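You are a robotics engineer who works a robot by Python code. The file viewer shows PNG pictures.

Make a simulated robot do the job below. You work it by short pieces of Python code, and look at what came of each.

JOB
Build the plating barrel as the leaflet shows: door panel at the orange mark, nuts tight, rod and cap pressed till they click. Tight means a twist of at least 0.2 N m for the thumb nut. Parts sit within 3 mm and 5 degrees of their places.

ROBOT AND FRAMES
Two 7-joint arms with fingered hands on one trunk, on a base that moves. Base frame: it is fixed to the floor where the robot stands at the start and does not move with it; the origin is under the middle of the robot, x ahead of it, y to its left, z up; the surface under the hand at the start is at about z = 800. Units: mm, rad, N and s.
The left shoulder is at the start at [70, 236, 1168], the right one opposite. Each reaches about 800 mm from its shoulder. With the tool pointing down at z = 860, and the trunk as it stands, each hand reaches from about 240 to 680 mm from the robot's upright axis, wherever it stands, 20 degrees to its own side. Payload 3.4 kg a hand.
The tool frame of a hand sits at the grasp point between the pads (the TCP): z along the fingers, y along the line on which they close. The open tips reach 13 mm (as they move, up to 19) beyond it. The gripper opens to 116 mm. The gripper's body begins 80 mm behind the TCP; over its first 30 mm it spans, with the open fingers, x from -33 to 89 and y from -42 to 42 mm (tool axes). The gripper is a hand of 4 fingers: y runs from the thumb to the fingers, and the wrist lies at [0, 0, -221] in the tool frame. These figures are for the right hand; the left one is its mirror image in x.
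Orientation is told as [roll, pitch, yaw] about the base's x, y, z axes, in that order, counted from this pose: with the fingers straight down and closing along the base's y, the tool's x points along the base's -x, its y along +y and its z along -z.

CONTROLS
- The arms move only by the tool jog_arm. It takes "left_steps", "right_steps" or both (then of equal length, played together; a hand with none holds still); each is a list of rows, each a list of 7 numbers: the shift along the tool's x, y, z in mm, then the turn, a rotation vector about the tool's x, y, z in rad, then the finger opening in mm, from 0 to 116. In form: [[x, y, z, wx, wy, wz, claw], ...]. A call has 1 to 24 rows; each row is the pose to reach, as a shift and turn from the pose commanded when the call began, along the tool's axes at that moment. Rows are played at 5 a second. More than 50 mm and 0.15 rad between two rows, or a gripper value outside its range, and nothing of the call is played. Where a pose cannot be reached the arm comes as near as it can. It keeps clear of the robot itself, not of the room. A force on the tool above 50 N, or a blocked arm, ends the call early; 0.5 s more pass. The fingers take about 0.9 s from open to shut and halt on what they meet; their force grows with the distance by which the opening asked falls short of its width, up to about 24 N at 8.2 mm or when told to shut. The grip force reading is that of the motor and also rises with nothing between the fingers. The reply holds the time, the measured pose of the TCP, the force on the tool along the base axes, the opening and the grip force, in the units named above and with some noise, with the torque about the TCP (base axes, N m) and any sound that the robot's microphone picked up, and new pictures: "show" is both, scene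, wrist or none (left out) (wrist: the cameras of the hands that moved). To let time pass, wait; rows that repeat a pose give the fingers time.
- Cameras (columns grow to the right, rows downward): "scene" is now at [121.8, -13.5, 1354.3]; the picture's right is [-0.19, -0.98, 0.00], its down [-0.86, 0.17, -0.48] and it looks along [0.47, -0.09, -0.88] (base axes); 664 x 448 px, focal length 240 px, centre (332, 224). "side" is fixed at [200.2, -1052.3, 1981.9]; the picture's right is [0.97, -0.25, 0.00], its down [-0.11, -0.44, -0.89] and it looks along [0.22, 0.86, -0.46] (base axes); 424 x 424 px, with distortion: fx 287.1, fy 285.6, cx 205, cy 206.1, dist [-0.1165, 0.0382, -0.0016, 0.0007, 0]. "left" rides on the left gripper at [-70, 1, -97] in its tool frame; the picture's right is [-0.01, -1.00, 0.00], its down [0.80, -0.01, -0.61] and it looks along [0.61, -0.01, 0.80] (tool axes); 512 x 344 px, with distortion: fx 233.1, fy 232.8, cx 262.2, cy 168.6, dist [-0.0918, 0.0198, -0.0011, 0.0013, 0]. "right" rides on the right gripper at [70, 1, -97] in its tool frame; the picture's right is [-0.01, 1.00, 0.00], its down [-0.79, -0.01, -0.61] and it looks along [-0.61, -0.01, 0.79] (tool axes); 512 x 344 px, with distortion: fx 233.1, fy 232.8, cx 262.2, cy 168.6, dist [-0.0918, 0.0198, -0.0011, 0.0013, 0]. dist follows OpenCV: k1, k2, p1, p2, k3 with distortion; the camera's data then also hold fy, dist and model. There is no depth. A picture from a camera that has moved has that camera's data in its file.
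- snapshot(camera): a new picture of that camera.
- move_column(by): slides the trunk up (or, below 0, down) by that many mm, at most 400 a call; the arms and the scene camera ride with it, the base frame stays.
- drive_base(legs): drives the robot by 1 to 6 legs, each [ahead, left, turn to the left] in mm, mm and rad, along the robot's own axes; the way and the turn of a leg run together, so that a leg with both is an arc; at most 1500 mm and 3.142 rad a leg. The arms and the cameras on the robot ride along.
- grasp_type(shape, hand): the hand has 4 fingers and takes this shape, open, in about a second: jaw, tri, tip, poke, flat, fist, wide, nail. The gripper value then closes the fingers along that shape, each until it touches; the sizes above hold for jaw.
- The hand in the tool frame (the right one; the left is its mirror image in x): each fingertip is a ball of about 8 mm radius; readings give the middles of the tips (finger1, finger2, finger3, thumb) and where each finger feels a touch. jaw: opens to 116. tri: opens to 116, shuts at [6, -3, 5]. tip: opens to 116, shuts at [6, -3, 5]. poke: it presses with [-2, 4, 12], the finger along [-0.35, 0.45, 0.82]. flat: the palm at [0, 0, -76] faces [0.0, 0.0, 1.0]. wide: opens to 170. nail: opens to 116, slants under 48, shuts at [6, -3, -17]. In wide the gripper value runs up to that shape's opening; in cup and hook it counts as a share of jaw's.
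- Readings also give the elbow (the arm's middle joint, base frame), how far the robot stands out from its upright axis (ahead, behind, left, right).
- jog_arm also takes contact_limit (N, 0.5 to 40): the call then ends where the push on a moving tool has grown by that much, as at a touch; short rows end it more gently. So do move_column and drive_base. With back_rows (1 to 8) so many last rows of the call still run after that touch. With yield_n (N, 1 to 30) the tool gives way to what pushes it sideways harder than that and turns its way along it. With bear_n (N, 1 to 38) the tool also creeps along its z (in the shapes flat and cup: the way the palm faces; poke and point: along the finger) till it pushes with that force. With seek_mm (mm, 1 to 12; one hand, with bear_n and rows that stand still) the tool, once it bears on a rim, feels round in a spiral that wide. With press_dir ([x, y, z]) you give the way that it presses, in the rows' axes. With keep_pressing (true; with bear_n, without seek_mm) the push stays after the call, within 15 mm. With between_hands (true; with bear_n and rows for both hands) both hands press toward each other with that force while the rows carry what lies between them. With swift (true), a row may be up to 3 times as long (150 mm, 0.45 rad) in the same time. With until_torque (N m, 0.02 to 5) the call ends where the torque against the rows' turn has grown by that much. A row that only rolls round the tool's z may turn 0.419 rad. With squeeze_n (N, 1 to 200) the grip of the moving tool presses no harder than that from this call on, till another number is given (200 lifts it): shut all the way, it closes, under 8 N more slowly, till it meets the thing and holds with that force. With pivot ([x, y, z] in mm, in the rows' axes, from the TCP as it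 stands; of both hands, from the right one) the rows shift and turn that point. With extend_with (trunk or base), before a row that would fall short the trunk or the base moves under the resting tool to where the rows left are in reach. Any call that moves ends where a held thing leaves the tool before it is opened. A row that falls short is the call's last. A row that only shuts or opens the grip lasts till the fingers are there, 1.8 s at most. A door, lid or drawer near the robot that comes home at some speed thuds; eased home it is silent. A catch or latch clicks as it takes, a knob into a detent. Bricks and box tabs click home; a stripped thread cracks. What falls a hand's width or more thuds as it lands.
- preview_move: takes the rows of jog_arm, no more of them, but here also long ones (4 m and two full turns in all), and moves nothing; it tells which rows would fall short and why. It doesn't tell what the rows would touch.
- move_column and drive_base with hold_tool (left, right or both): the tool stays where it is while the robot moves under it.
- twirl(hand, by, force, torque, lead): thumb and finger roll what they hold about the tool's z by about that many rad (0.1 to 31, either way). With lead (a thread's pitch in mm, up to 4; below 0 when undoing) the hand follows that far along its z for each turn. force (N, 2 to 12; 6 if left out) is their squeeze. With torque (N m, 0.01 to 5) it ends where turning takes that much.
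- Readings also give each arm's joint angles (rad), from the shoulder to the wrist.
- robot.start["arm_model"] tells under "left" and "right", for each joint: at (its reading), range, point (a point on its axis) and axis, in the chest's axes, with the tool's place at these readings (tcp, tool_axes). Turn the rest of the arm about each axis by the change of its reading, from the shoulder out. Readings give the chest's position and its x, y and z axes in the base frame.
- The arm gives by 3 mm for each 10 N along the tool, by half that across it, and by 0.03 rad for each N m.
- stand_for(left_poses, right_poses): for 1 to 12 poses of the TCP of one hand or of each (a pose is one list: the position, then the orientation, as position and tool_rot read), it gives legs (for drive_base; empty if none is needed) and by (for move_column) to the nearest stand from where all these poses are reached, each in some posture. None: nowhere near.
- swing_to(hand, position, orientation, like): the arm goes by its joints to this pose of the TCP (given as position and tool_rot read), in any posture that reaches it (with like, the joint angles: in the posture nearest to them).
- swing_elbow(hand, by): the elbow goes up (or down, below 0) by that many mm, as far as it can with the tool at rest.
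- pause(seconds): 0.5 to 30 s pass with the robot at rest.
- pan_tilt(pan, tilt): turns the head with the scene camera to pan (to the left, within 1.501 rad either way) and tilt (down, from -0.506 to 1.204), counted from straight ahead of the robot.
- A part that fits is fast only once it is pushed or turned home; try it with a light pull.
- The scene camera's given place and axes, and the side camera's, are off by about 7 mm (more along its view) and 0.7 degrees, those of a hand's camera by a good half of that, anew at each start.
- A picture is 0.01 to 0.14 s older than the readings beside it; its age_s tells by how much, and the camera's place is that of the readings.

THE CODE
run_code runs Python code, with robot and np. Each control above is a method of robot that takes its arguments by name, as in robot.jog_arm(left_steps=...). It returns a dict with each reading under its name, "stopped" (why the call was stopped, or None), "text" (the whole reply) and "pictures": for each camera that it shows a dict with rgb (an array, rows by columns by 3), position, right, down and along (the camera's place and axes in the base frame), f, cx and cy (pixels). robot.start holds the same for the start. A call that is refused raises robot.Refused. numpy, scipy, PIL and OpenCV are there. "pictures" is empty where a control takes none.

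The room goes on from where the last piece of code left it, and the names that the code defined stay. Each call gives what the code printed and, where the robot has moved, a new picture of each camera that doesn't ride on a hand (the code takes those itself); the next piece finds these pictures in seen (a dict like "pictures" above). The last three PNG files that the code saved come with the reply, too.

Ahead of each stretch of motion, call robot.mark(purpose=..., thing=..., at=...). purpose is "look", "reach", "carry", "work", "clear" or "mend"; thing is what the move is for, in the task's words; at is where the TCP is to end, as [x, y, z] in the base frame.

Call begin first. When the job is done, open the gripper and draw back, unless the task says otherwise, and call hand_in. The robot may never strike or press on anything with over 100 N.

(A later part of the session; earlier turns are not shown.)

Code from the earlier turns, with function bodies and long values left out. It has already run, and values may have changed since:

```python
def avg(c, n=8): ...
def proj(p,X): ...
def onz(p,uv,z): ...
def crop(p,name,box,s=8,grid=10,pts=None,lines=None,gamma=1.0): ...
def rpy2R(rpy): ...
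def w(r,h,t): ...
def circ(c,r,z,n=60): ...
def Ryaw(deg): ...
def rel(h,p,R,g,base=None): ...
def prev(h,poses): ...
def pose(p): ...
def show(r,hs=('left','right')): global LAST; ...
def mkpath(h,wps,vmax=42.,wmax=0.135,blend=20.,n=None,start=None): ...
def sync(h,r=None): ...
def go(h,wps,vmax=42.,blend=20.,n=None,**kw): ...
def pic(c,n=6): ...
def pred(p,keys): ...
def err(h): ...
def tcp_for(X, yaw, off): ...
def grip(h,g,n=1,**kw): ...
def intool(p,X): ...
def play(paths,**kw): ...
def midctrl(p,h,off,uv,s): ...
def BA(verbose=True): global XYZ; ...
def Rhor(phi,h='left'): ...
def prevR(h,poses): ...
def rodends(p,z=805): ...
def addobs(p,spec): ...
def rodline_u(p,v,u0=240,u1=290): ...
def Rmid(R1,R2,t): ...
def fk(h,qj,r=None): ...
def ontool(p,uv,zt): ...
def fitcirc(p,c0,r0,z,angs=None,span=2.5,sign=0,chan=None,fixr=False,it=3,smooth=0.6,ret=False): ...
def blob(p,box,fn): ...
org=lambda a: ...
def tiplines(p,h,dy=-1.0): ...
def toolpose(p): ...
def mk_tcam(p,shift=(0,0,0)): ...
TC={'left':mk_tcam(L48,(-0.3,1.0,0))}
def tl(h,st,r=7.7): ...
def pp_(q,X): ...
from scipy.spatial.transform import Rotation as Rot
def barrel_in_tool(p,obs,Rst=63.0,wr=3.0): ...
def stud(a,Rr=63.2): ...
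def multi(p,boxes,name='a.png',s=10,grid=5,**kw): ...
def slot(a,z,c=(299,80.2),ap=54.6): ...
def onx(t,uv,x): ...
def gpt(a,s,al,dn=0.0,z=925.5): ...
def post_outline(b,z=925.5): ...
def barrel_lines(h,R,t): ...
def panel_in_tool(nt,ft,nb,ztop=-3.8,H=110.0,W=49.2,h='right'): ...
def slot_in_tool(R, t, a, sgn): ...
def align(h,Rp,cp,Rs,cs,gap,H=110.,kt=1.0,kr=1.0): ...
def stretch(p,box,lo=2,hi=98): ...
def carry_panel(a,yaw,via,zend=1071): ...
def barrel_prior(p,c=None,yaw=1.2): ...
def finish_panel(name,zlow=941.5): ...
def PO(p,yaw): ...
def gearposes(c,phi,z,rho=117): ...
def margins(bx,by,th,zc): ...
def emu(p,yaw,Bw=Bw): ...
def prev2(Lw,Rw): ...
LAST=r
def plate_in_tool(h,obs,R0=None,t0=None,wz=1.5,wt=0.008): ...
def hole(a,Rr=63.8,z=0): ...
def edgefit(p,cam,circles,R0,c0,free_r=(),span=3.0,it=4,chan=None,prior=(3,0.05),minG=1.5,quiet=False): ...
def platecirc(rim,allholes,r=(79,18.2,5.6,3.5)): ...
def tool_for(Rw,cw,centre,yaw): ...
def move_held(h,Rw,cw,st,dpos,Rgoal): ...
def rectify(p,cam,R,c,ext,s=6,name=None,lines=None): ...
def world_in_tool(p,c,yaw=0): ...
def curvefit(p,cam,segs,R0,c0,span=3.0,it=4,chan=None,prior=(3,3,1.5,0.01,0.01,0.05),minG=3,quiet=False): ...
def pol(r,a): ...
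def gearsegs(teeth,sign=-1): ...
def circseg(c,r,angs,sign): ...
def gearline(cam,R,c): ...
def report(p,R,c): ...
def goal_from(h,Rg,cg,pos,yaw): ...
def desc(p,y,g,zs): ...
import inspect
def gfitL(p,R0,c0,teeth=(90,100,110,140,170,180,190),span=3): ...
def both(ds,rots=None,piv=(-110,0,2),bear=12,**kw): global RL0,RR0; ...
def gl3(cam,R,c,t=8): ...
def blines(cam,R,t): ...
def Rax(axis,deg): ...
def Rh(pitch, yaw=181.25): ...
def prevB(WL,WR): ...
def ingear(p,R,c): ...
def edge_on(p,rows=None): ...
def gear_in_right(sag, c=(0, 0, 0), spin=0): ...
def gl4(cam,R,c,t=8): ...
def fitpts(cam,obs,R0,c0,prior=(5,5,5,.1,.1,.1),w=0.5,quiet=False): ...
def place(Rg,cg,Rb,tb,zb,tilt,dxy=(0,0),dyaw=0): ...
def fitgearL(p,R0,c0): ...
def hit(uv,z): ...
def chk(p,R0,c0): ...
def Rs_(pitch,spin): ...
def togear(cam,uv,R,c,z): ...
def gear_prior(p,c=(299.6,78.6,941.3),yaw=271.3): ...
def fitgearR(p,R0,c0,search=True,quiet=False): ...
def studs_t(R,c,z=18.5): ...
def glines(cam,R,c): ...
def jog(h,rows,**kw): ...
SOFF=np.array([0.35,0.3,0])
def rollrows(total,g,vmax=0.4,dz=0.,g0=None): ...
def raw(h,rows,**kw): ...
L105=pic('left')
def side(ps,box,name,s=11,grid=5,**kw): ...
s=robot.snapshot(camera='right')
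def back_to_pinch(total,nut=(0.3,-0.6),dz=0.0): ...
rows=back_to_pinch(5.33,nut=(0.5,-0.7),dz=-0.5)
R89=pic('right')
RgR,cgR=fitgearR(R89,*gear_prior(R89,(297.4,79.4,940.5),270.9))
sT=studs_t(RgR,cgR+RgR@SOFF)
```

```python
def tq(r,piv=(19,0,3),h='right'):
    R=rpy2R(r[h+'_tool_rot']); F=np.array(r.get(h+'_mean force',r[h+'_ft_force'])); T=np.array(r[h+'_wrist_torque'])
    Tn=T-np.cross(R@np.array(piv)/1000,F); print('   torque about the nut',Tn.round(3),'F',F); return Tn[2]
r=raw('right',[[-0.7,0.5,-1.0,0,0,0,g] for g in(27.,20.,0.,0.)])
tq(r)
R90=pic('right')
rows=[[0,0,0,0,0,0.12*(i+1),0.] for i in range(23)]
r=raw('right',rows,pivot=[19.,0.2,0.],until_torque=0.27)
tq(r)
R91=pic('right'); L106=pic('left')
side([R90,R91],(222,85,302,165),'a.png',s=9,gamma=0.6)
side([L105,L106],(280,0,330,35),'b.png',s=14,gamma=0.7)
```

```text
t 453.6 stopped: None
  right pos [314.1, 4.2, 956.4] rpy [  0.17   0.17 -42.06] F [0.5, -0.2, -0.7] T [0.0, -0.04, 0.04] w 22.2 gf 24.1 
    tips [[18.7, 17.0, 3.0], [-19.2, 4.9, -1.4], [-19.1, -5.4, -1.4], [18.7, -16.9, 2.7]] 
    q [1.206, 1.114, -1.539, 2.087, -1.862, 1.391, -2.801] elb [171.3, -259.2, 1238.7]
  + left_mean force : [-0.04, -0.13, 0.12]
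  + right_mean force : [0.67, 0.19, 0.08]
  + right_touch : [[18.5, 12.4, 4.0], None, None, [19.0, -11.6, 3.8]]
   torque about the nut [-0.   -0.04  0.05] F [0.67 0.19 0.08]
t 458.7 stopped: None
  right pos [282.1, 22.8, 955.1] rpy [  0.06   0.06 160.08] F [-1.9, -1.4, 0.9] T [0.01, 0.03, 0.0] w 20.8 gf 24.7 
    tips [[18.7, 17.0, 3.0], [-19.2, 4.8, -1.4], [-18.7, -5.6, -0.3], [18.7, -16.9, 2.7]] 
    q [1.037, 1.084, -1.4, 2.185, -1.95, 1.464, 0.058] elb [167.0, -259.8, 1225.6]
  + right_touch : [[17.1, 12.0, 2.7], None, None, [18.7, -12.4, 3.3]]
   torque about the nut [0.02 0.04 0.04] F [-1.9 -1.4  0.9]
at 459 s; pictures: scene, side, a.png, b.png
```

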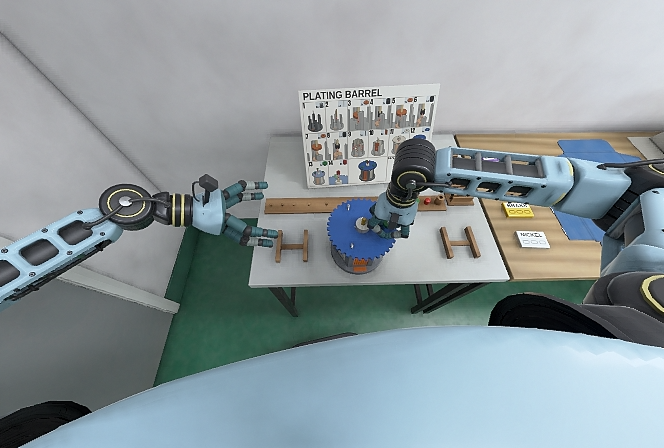

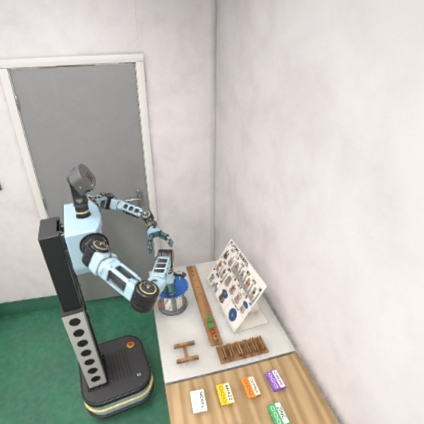

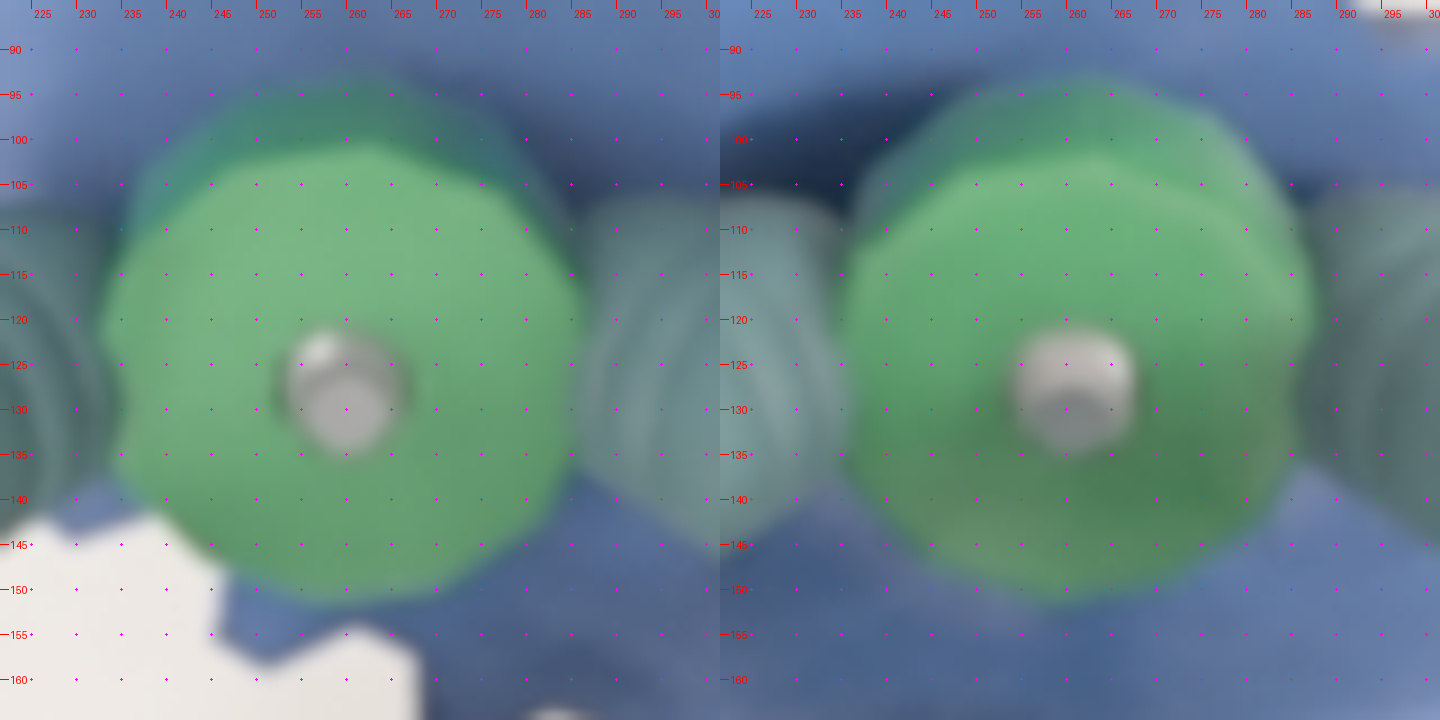

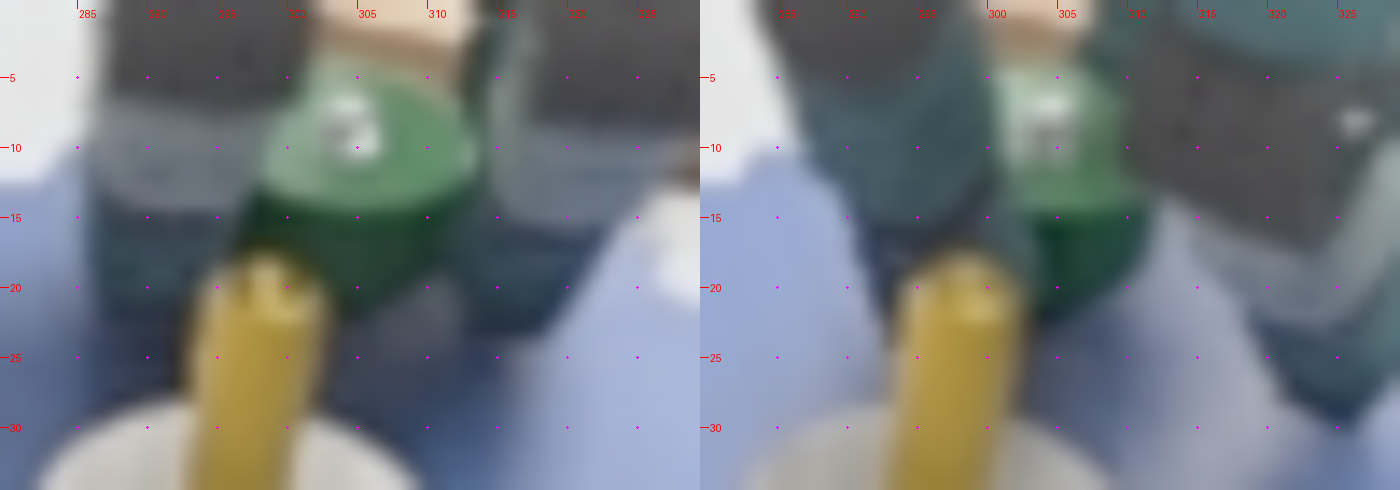

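```python
def pinch_back(total,piv,g=30.):
    rows=[[0,0,0,0,0,0,g]]+rollrows(-total,g,vmax=0.36)
    rows.append(rows[-1][:6]+[22.]); rows.append(rows[-1][:6]+[0.]); rows.append(rows[-1][:6]+[0.])
    return raw('right',rows,pivot=list(piv))
try:
    r=pinch_back(2.76,(19.,0.2,0.))
    tq(r); R92=pic('right')
    side([R91,R92],(222,85,302,165),'a.png',s=9,gamma=0.6)
except robot.Refused as e: print('refused',e)
```

```text
refused row 2 steps farther than a row can; nothing moved
at 459 s; pictures: scene, side
```

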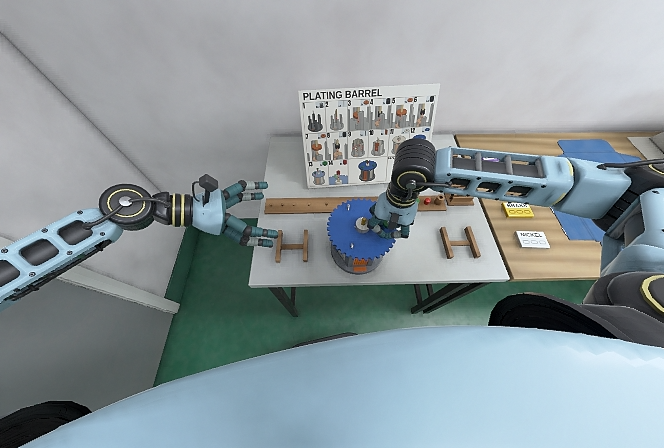

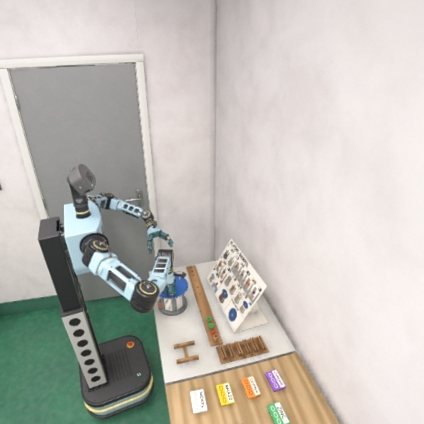

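```python
r=raw('right',[[0,0,0,0,0,0,31.]]+[[x,0,-0.5,0,0,0,31.] for x in(6.,19.,32.,37.8)]+[[37.8,0,-0.5,0,0,0,g] for g in(22.,0.,0.)])
tq(r,(-19,0,3)); R92=pic('right')
rows=[[0,0,0,0,0,0.13*(i+1),0.] for i in range(20)]
r=raw('right',rows,pivot=[-19.,0.,0.],until_torque=0.27)
tq(r,(-19,0,3))
R93=pic('right'); L107=pic('left')
side([R92,R93],(222,140,302,220),'a.png',s=9,gamma=0.6)
side([L106,L107],(280,0,330,35),'b.png',s=14,gamma=0.7)
```

```text
t 466.4 stopped: None
  right pos [319.0, 8.0, 957.2] rpy [ -0.06   0.11 160.31] F [-0.2, -1.3, -2.0] T [-0.02, -0.06, 0.0] w 19.7 gf 24.5 
    tips [[18.2, 2.9, -1.6], [-18.8, 17.5, 4.2], [-18.5, -16.3, 3.2], [19.3, -7.3, -0.6]] 
    q [1.058, 1.072, -1.374, 2.061, -1.908, 1.457, -0.061] elb [172.1, -255.6, 1224.7]
  + left_mean force : [0.0, 0.11, 0.04]
  + right_mean force : [-0.35, -0.47, -1.46]
  + right_touch : [None, [-19.1, 11.3, 3.9], [-18.3, -12.2, 3.8], None]
   torque about the nut [-0.01 -0.04 -0.01] F [-0.35 -0.47 -1.46]
t 471.0 stopped: None
  right pos [282.3, 12.0, 955.7] rpy [ 0.06 -0.11 10.66] F [-1.7, -1.8, -2.0] T [-0.02, 0.03, 0.02] w 19.7 gf 23.5 
    tips [[18.2, 2.9, -1.6], [-18.8, 17.5, 4.2], [-18.5, -16.3, 3.2], [19.3, -7.3, -0.6]] 
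    q [0.848, 1.1, -1.197, 2.199, -1.99, 1.524, 2.615] elb [152.4, -266.0, 1203.5]
  + right_touch : [None, [-19.3, 11.4, 3.7], [-17.9, -12.0, 2.5], None]
   torque about the nut [-0.01 -0.01  0.05] F [-1.7 -1.8 -2. ]
at 471 s; pictures: scene, side, a.png, b.png
```

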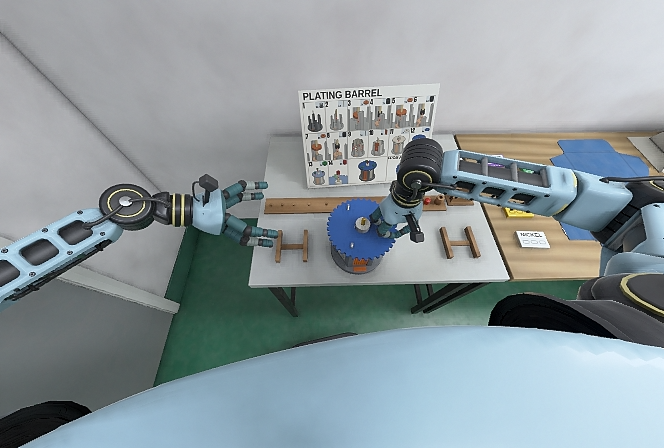

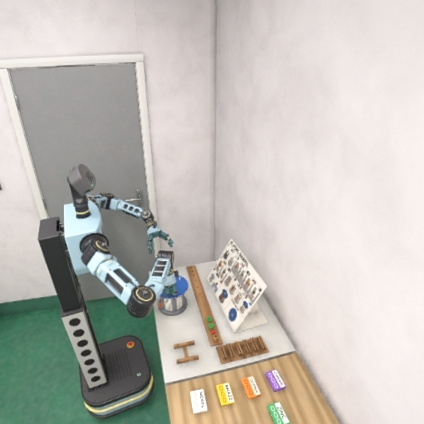

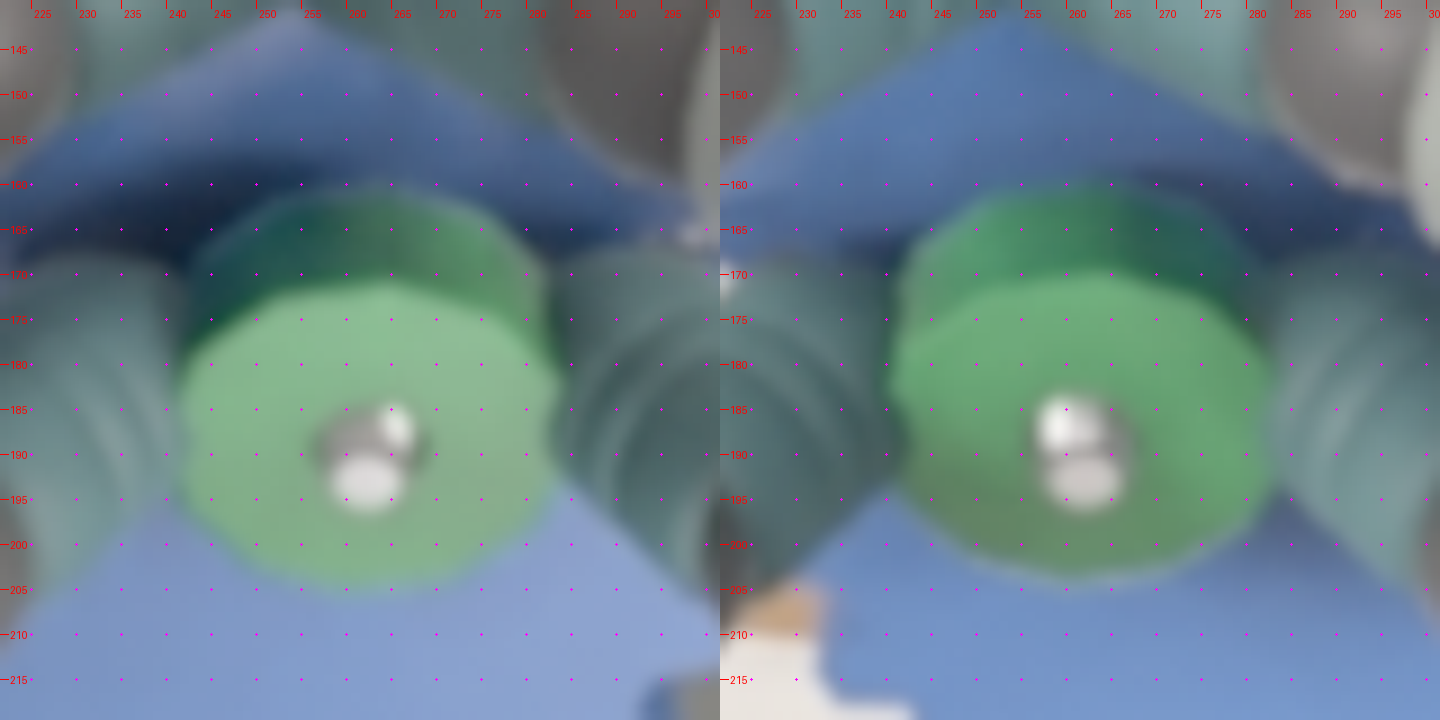

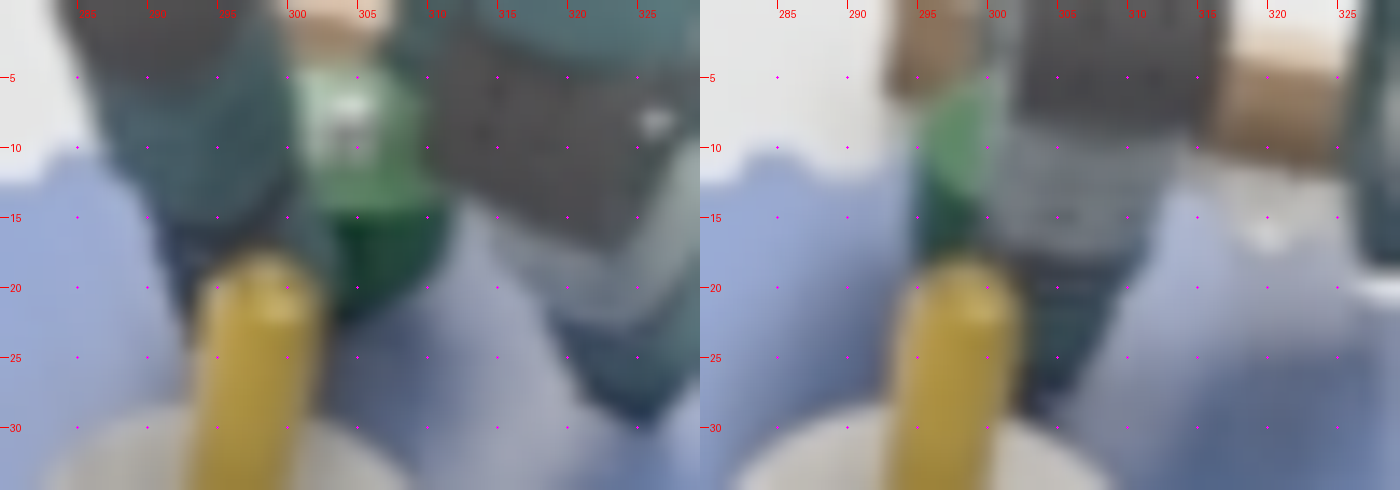

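```python
def rewind(total,start=(-19.,0),end=(19.,0),dz=0.,gmid=18.,gopen=31.):
    """open, bring the nut (now at `start` in the tool frame) to the TCP, roll back by total, end with the nut at `end`"""
    N=np.r_[start,0.]; rows=[[0,0,0,0,0,0,gopen if abs(start[0])>5 else gmid]]
    def row(t,off,g,z): 
        p=N-Rot.from_rotvec([0,0,-t]).as_matrix()@np.r_[off,0.]; return [float(p[0]),float(p[1]),float(z),0,0,float(-t),float(g)]
    t0=0
    if abs(start[0])>5:
        for f,t in zip((0.75,0.3,0),(0.07,0.21,0.355)): rows.append(row(t,f*np.array(start),gopen,dz*(1-f)))
        t0=0.355
    t1=total-0.42 if abs(end[0])>5 else total
    n=int(np.ceil((t1-t0)/0.4+0.5)); w=np.ones(n); w[0]=0.6; w[-1]=0.7; th=t0+np.cumsum(w)/w.sum()*(t1-t0)
    if np.diff(np.r_[t0,th]).max()>0.415: n+=1; w=np.ones(n); w[0]=0.6; w[-1]=0.7; th=t0+np.cumsum(w)/w.sum()*(t1-t0)
    z=dz if abs(start[0])>5 else 0
    base=rows[-1][:3]
    mid=[[*base,0,0,float(-t),gmid] for t in th]
    if abs(end[0])>5:
        for k,g in zip((-3,-2,-1),(22.,27.,gopen)): mid[k][6]=g
        rows+=mid
        for f,dt in zip((0.2,0.55,0.87,1.0),(0.148,0.28,0.38,0.42)): rows.append(row(t1+dt,f*np.array(end),gopen,z+(dz-z)*f))
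    else: rows+=mid
    return rows
rows=rewind(5.33,(-19.,0.5),(19.,0.)); print(len(rows))
r=raw('right',rows)
R94=pic('right')
RgR,cgR=fitgearR(R94,*gear_prior(R94,(297.4,79.4,940),271.2)); report(R94,RgR,cgR); sT=studs_t(RgR,cgR+RgR@SOFF); print(sT)
crop(R94,'a.png',(200,70,320,170),10,5,gamma=0.65,lines=[proj(TC['right'],circ(sT['C'][:2],2.3,sT['C'][2])),proj(TC['right'],circ(sT['C'][:2],13,sT['C'][2]+3.5))])
```

```text
20
t 478.2 stopped: None
  right pos [314.6, 3.0, 956.5] rpy [  0.46   0.06 -43.49] F [-0.3, -0.5, 0.2] T [0.0, -0.01, 0.0] w 30.8 gf 0.1 
    tips [[18.8, 23.2, 5.3], [-19.0, 24.3, 5.0], [-19.0, -22.8, 4.3], [19.7, -24.4, 5.5]] 
    q [1.211, 1.119, -1.548, 2.093, -1.864, 1.381, -2.773] elb [170.1, -263.2, 1243.6]
n 51 of 56 med px 0.17 c [64.6  44.5  17.49] drot [0.07 0.03 0.61]
   base: [298.44  79.85 939.44] rot [  0.08  -0.03 -88.19]
{'C': array([18.82, -0.29, -1.38]), 'A': array([ 47.97, 106.3 ,  -0.62]), 'B': array([125.7 ,  27.76,  -1.04])}
at 478 s; pictures: scene, side, a.png
```

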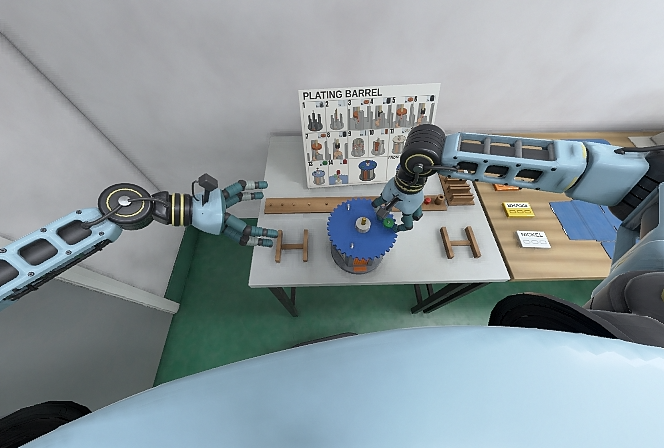

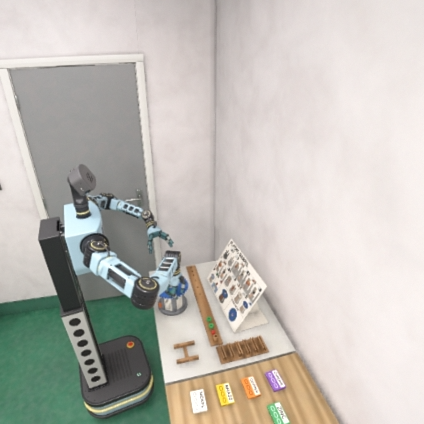

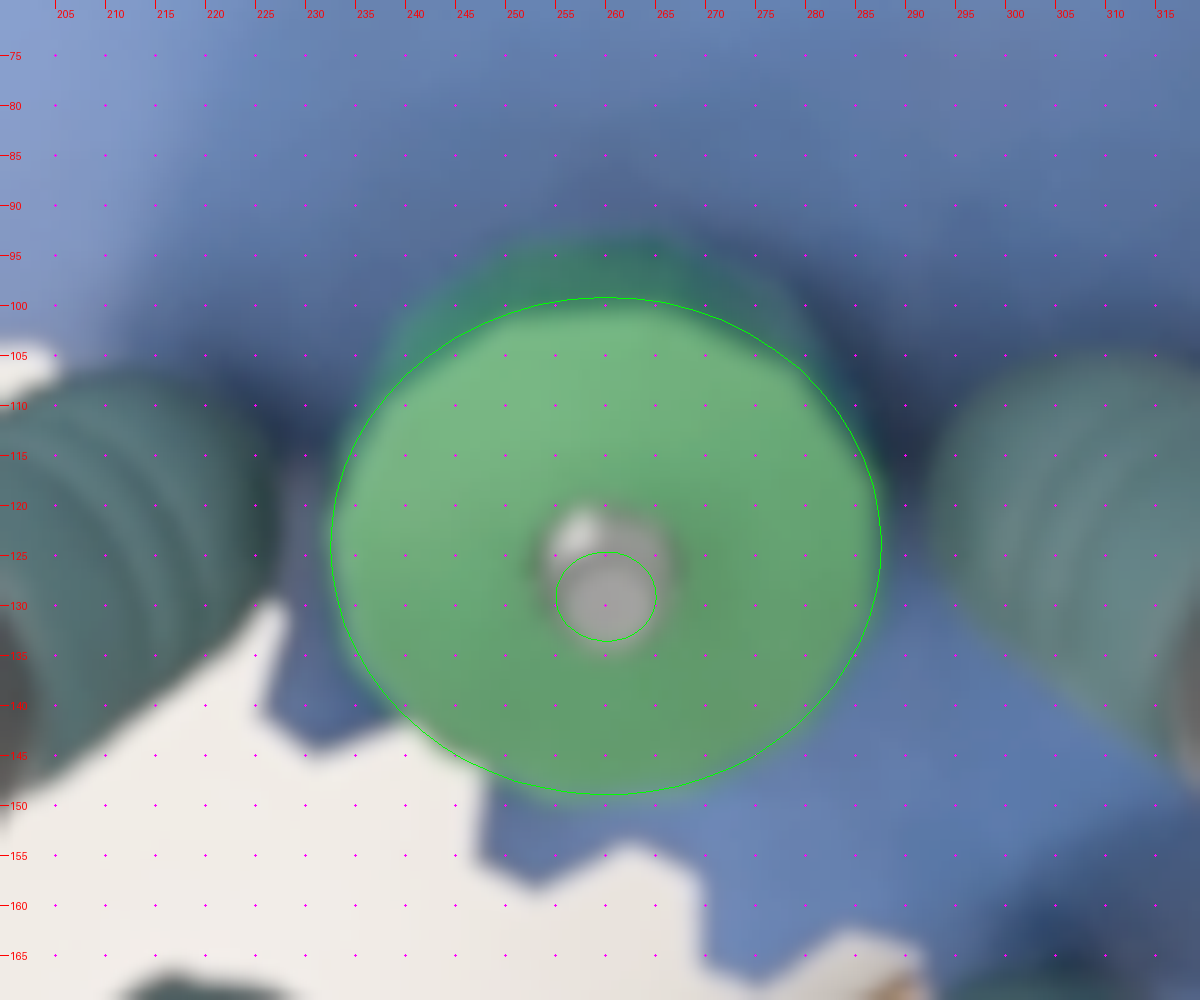

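```python
r=raw('right',[[-0.3,-0.3,1.5,0,0,0,g] for g in(26.,18.,0.,0.)])
tq(r)
R95=pic('right')
rows=[[0,0,0,0,0,0.13*(i+1),0.] for i in range(21)]
r=raw('right',rows,pivot=[19.,0.,0.],until_torque=0.27)
tq(r)
R96=pic('right'); L108=pic('left')
side([R95,R96],(222,85,302,165),'a.png',s=9,gamma=0.6)
side([L106,L108],(280,0,330,35),'b.png',s=14,gamma=0.7)
```

```text
t 479.6 stopped: None
  right pos [314.2, 3.3, 956.2] rpy [  0.57   0.   -43.6 ] F [0.5, 0.7, 0.1] T [0.0, -0.03, 0.02] w 22.4 gf 23.9 
    tips [[19.3, 16.6, 4.4], [-18.6, 5.0, -1.1], [-19.0, -5.1, -1.1], [19.4, -16.8, 2.1]] 
    q [1.208, 1.117, -1.55, 2.091, -1.871, 1.377, -2.77] elb [170.1, -263.2, 1243.6]
  + left_mean force : [-0.09, -0.03, -0.22]
  + right_mean force : [0.53, 0.68, 0.12]
  + right_touch : [[17.5, 11.5, 4.4], None, None, [18.9, -12.0, 3.1]]
   torque about the nut [-0.   -0.03  0.04] F [0.53 0.68 0.12]
t 484.4 stopped: None
  right pos [282.1, 22.0, 954.9] rpy [ -0.11   0.   159.86] F [2.0, -1.9, -0.1] T [-0.03, 0.07, 0.0] w 21.8 gf 24.0 
    tips [[19.6, 14.9, 4.1], [-18.6, 5.0, -1.1], [-19.0, -5.1, -1.1], [19.4, -16.8, 2.1]] 
    q [1.061, 1.087, -1.424, 2.19, -1.943, 1.457, 0.066] elb [167.9, -259.4, 1222.6]
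  + right_touch : [[18.2, 11.8, 3.9], None, None, [19.4, -12.8, 3.1]]
   torque about the nut [-0.03  0.07  0.02] F [ 2.  -1.9 -0.1]
at 484 s; pictures: scene, side, a.png, b.png
```

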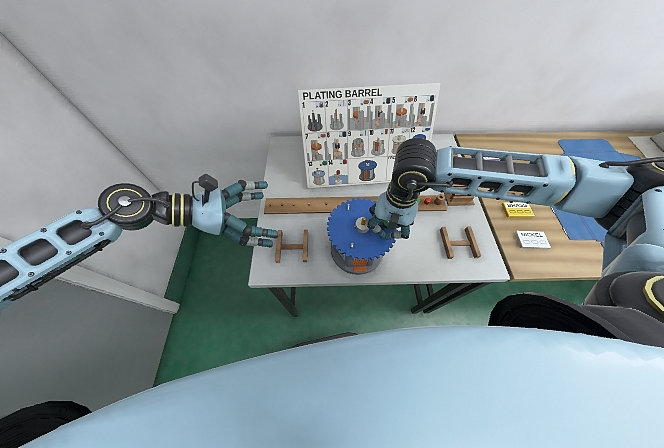

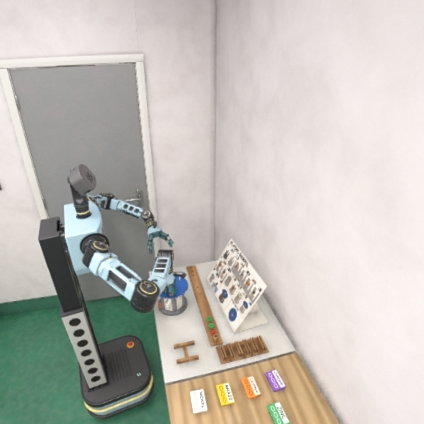

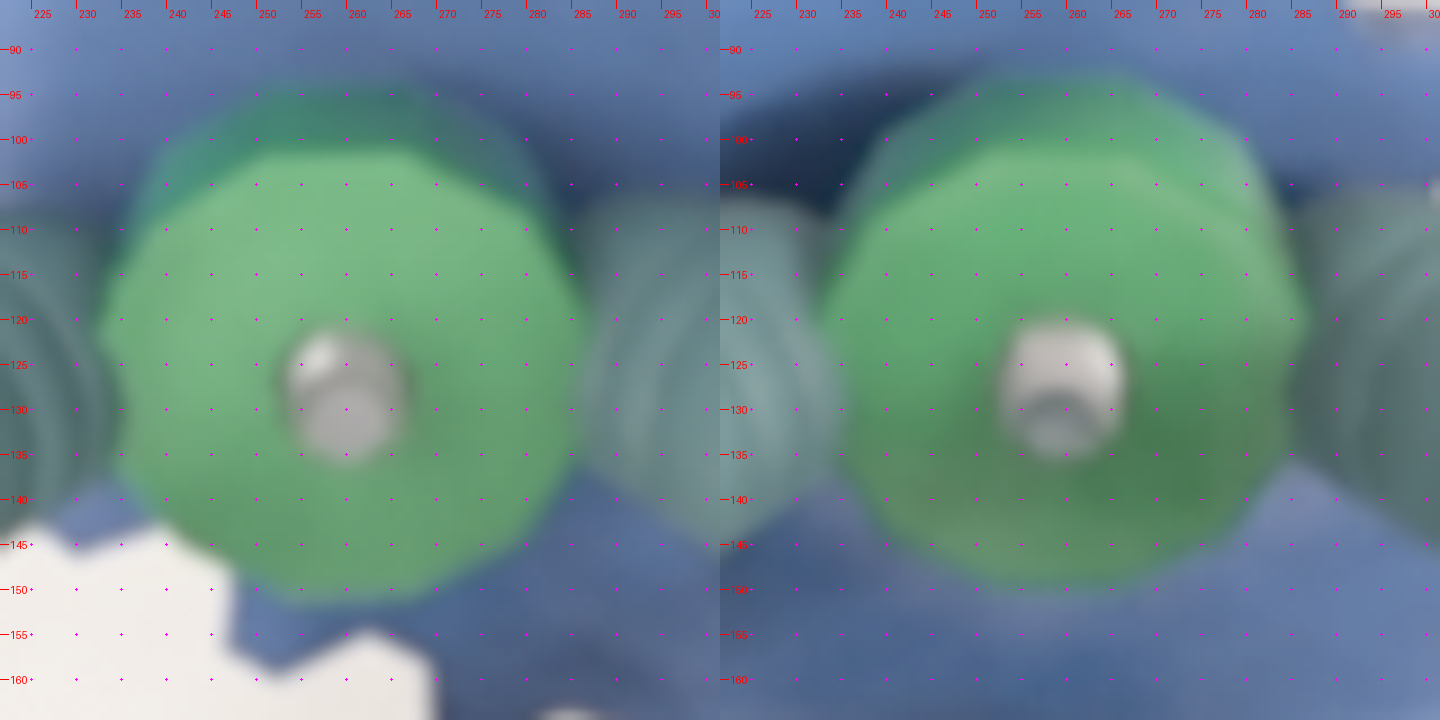

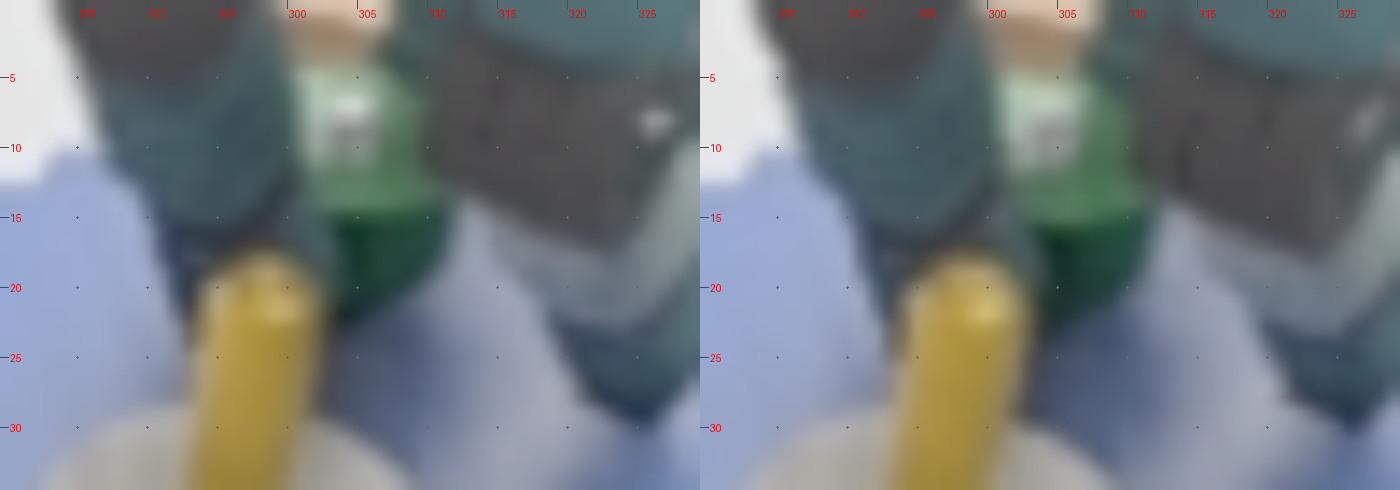

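```python
r=raw('right',[[0,0,0,0,0,0,31.]]+[[x,-0.5,0.5,0,0,0,31.] for x in(6.,19.,32.,37.8)]+[[37.8,-0.5,0.5,0,0,0,g] for g in(22.,0.,0.)])
tq(r,(-19,0,3)); R97=pic('right')
rows=[[0,0,0,0,0,0.13*(i+1),0.] for i in range(20)]
r=raw('right',rows,pivot=[-19.,0.,0.],until_torque=0.27)
tq(r,(-19,0,3))
R98=pic('right'); L109=pic('left')
side([R97,R98],(222,140,302,220),'a.png',s=9,gamma=0.6)
side([L107,L109],(280,0,330,35),'b.png',s=14,gamma=0.7)
```

```text
t 487.6 stopped: None
  right pos [317.7, 9.2, 956.0] rpy [ -0.11   0.   159.97] F [0.8, -1.0, 0.9] T [0.01, 0.03, 0.01] w 13.3 gf 0.0 
    tips [[19.0, 12.2, 4.5], [-18.8, 19.6, 4.2], [-19.1, -20.1, 4.1], [18.5, -11.0, 3.7]] 
    q [1.08, 1.075, -1.401, 2.065, -1.901, 1.447, -0.051] elb [173.0, -255.2, 1223.3]
  + left_mean force : [0.07, 0.04, 0.14]
  + right_mean force : [-0.07, -0.12, 1.65]
  + right_touch : [None, [-18.5, 17.6, 11.2], [-18.3, -19.4, 11.3], [18.8, -12.5, 13.9]]
   torque about the nut [-0.    0.    0.01] F [-0.07 -0.12  1.65]
t 492.1 stopped: None
  right pos [282.9, 11.8, 954.8] rpy [ 0.06 -0.23 10.77] F [1.8, -2.3, 2.0] T [-0.11, -0.04, 0.01] w 6.3 gf 24.1 
    tips [[19.6, 6.0, 4.2], [-20.0, 17.1, 3.5], [-19.1, -17.0, 4.0], [18.7, -3.1, 3.2]] 
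    q [0.908, 1.107, -1.264, 2.197, -1.977, 1.496, 2.623] elb [154.5, -266.5, 1210.6]
  + right_touch : [None, [-18.8, 11.8, 3.8], [-18.3, -13.7, 5.7], None]
   torque about the nut [-0.11  0.    0.06] F [ 1.8 -2.3  2. ]
at 492 s; pictures: scene, side, a.png, b.png
```

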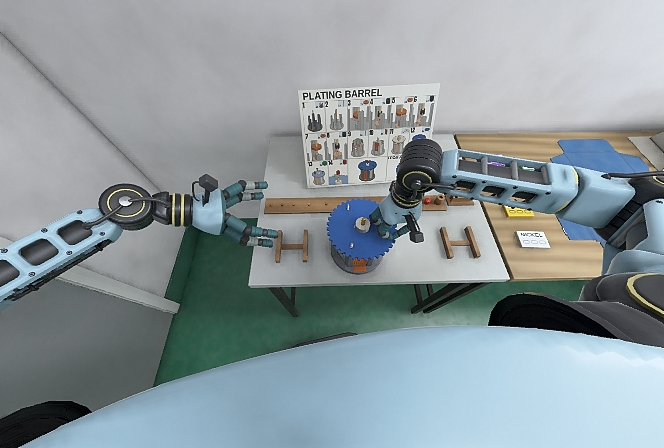

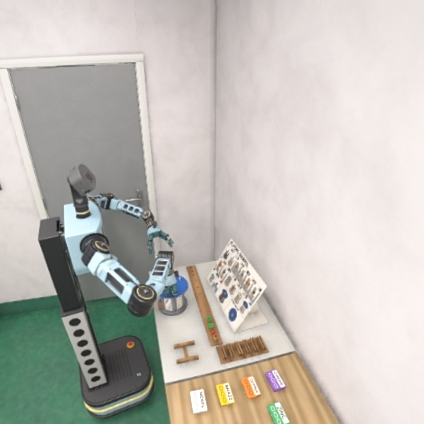

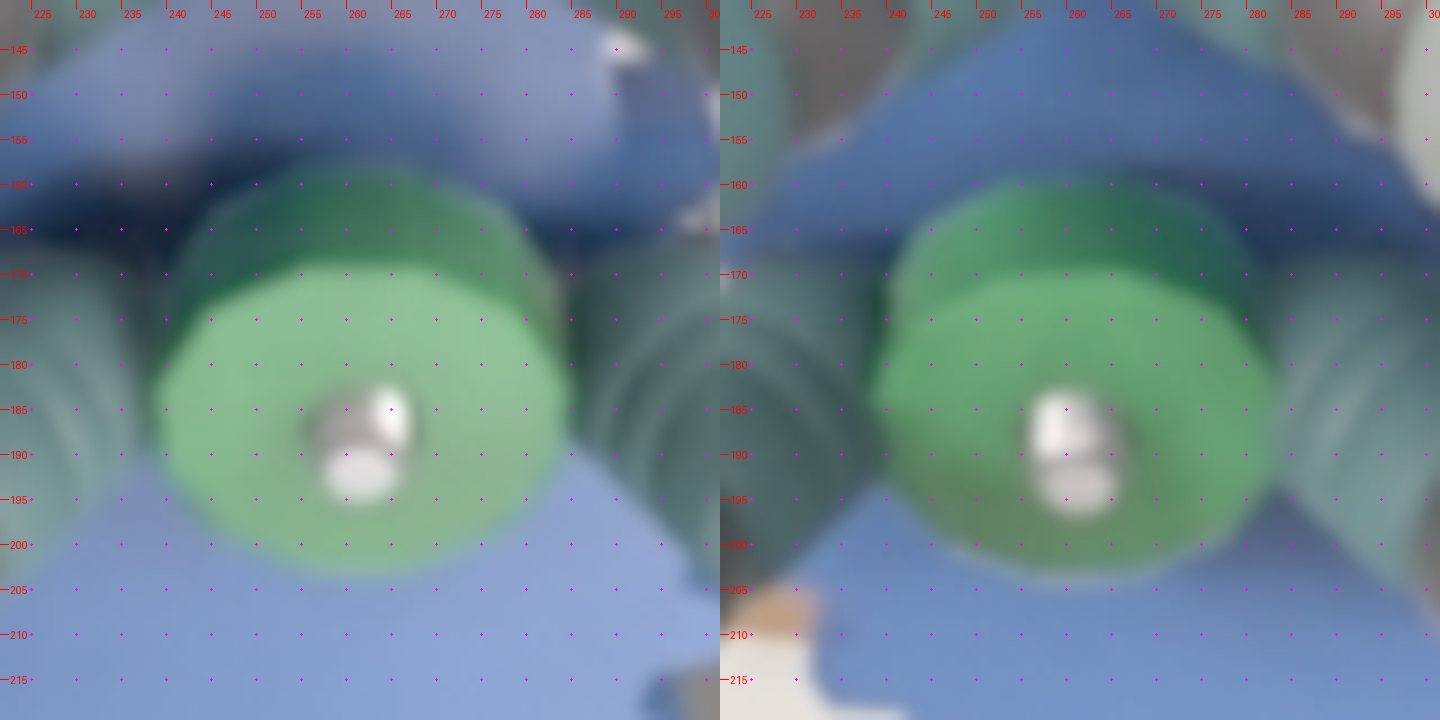

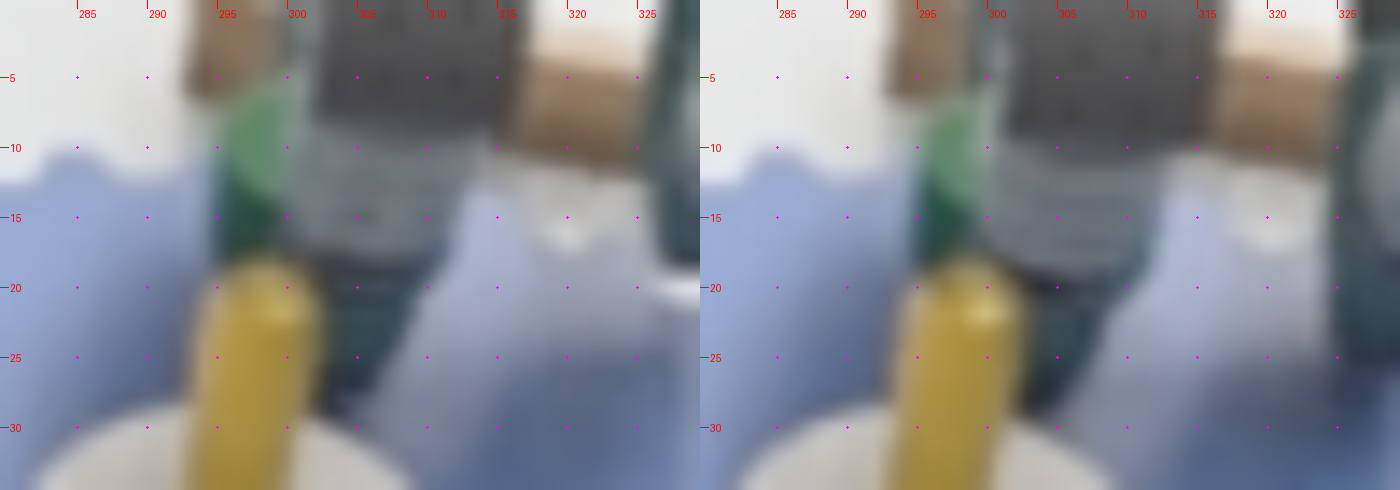

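```python
rows=rewind(5.33,(-19.,0.),(19.,0.),dz=-1.5); rows[0][2]=-1.0
for x in rows[1:4]: x[2]=-1.5
rows+=[rows[-1][:6]+[g] for g in(22.,0.,0.)]
print(len(rows))
r=raw('right',rows); tq(r)
R99=pic('right')
RgR,cgR=fitgearR(R99,*gear_prior(R99,(298,79.6,940),271.5)); report(R99,RgR,cgR); sT=studs_t(RgR,cgR+RgR@SOFF); print(sT)
if abs(sT['C'][0]-19)<2 and abs(sT['C'][1])<2 and r['right_grasp_force']>15:
    r=raw('right',[[0,0,0,0,0,0.13*(i+1),0.] for i in range(21)],pivot=[19.,0.,0.],until_torque=0.27); tq(r)
R100=pic('right'); L110=pic('left')
side([R99,R100],(222,85,302,165),'a.png',s=9,gamma=0.6)
side([L108,L110],(280,0,330,35),'b.png',s=14,gamma=0.7)
```

```text
23
t 500.7 stopped: None
  right pos [314.3, 3.0, 955.6] rpy [  0.29   0.11 -43.66] F [-0.6, -0.1, 0.4] T [0.0, -0.07, 0.01] w 21.3 gf 23.7 
    tips [[18.4, 17.3, 4.0], [-18.4, 5.0, -0.3], [-18.5, -5.1, 0.1], [18.4, -17.6, 2.6]] 
    q [1.227, 1.115, -1.567, 2.087, -1.859, 1.375, -2.77] elb [172.8, -261.8, 1244.5]
  + left_mean force : [0.2, 0.22, -0.04]
  + right_mean force : [0.29, -0.3, -0.07]
  + right_touch : [[16.7, 13.3, 3.9], None, None, [20.1, -12.8, 2.7]]
   torque about the nut [ 0.   -0.07  0.01] F [ 0.29 -0.3  -0.07]
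n 56 of 64 med px 0.14 c [64.98 44.58 16.1 ] drot [ 0.03 -0.   -0.18]
   base: [298.1   80.2  939.85] rot [  0.02  -0.02 -88.68]
{'C': array([19.47, -0.5 , -2.72]), 'A': array([ 48.03, 106.25,  -2.15]), 'B': array([126.2 ,  28.15,  -2.33])}
t 505.4 stopped: None
  right pos [281.8, 22.4, 956.1] rpy [  0.11  -0.06 160.08] F [0.0, -0.2, -0.3] T [0.0, 0.01, 0.02] w 21.4 gf 23.8 
    tips [[18.4, 17.3, 4.0], [-18.4, 5.0, -0.3], [-18.5, -5.1, 0.1], [18.4, -17.6, 2.6]] 
    q [1.077, 1.086, -1.44, 2.187, -1.937, 1.454, 0.068] elb [172.9, -257.6, 1227.6]
  + right_touch : [[17.7, 12.5, 4.9], None, None, [19.1, -12.2, 3.3]]
   torque about the nut [-0.    0.01  0.02] F [ 0.  -0.2 -0.3]
at 505 s; pictures: scene, side, a.png, b.png
```

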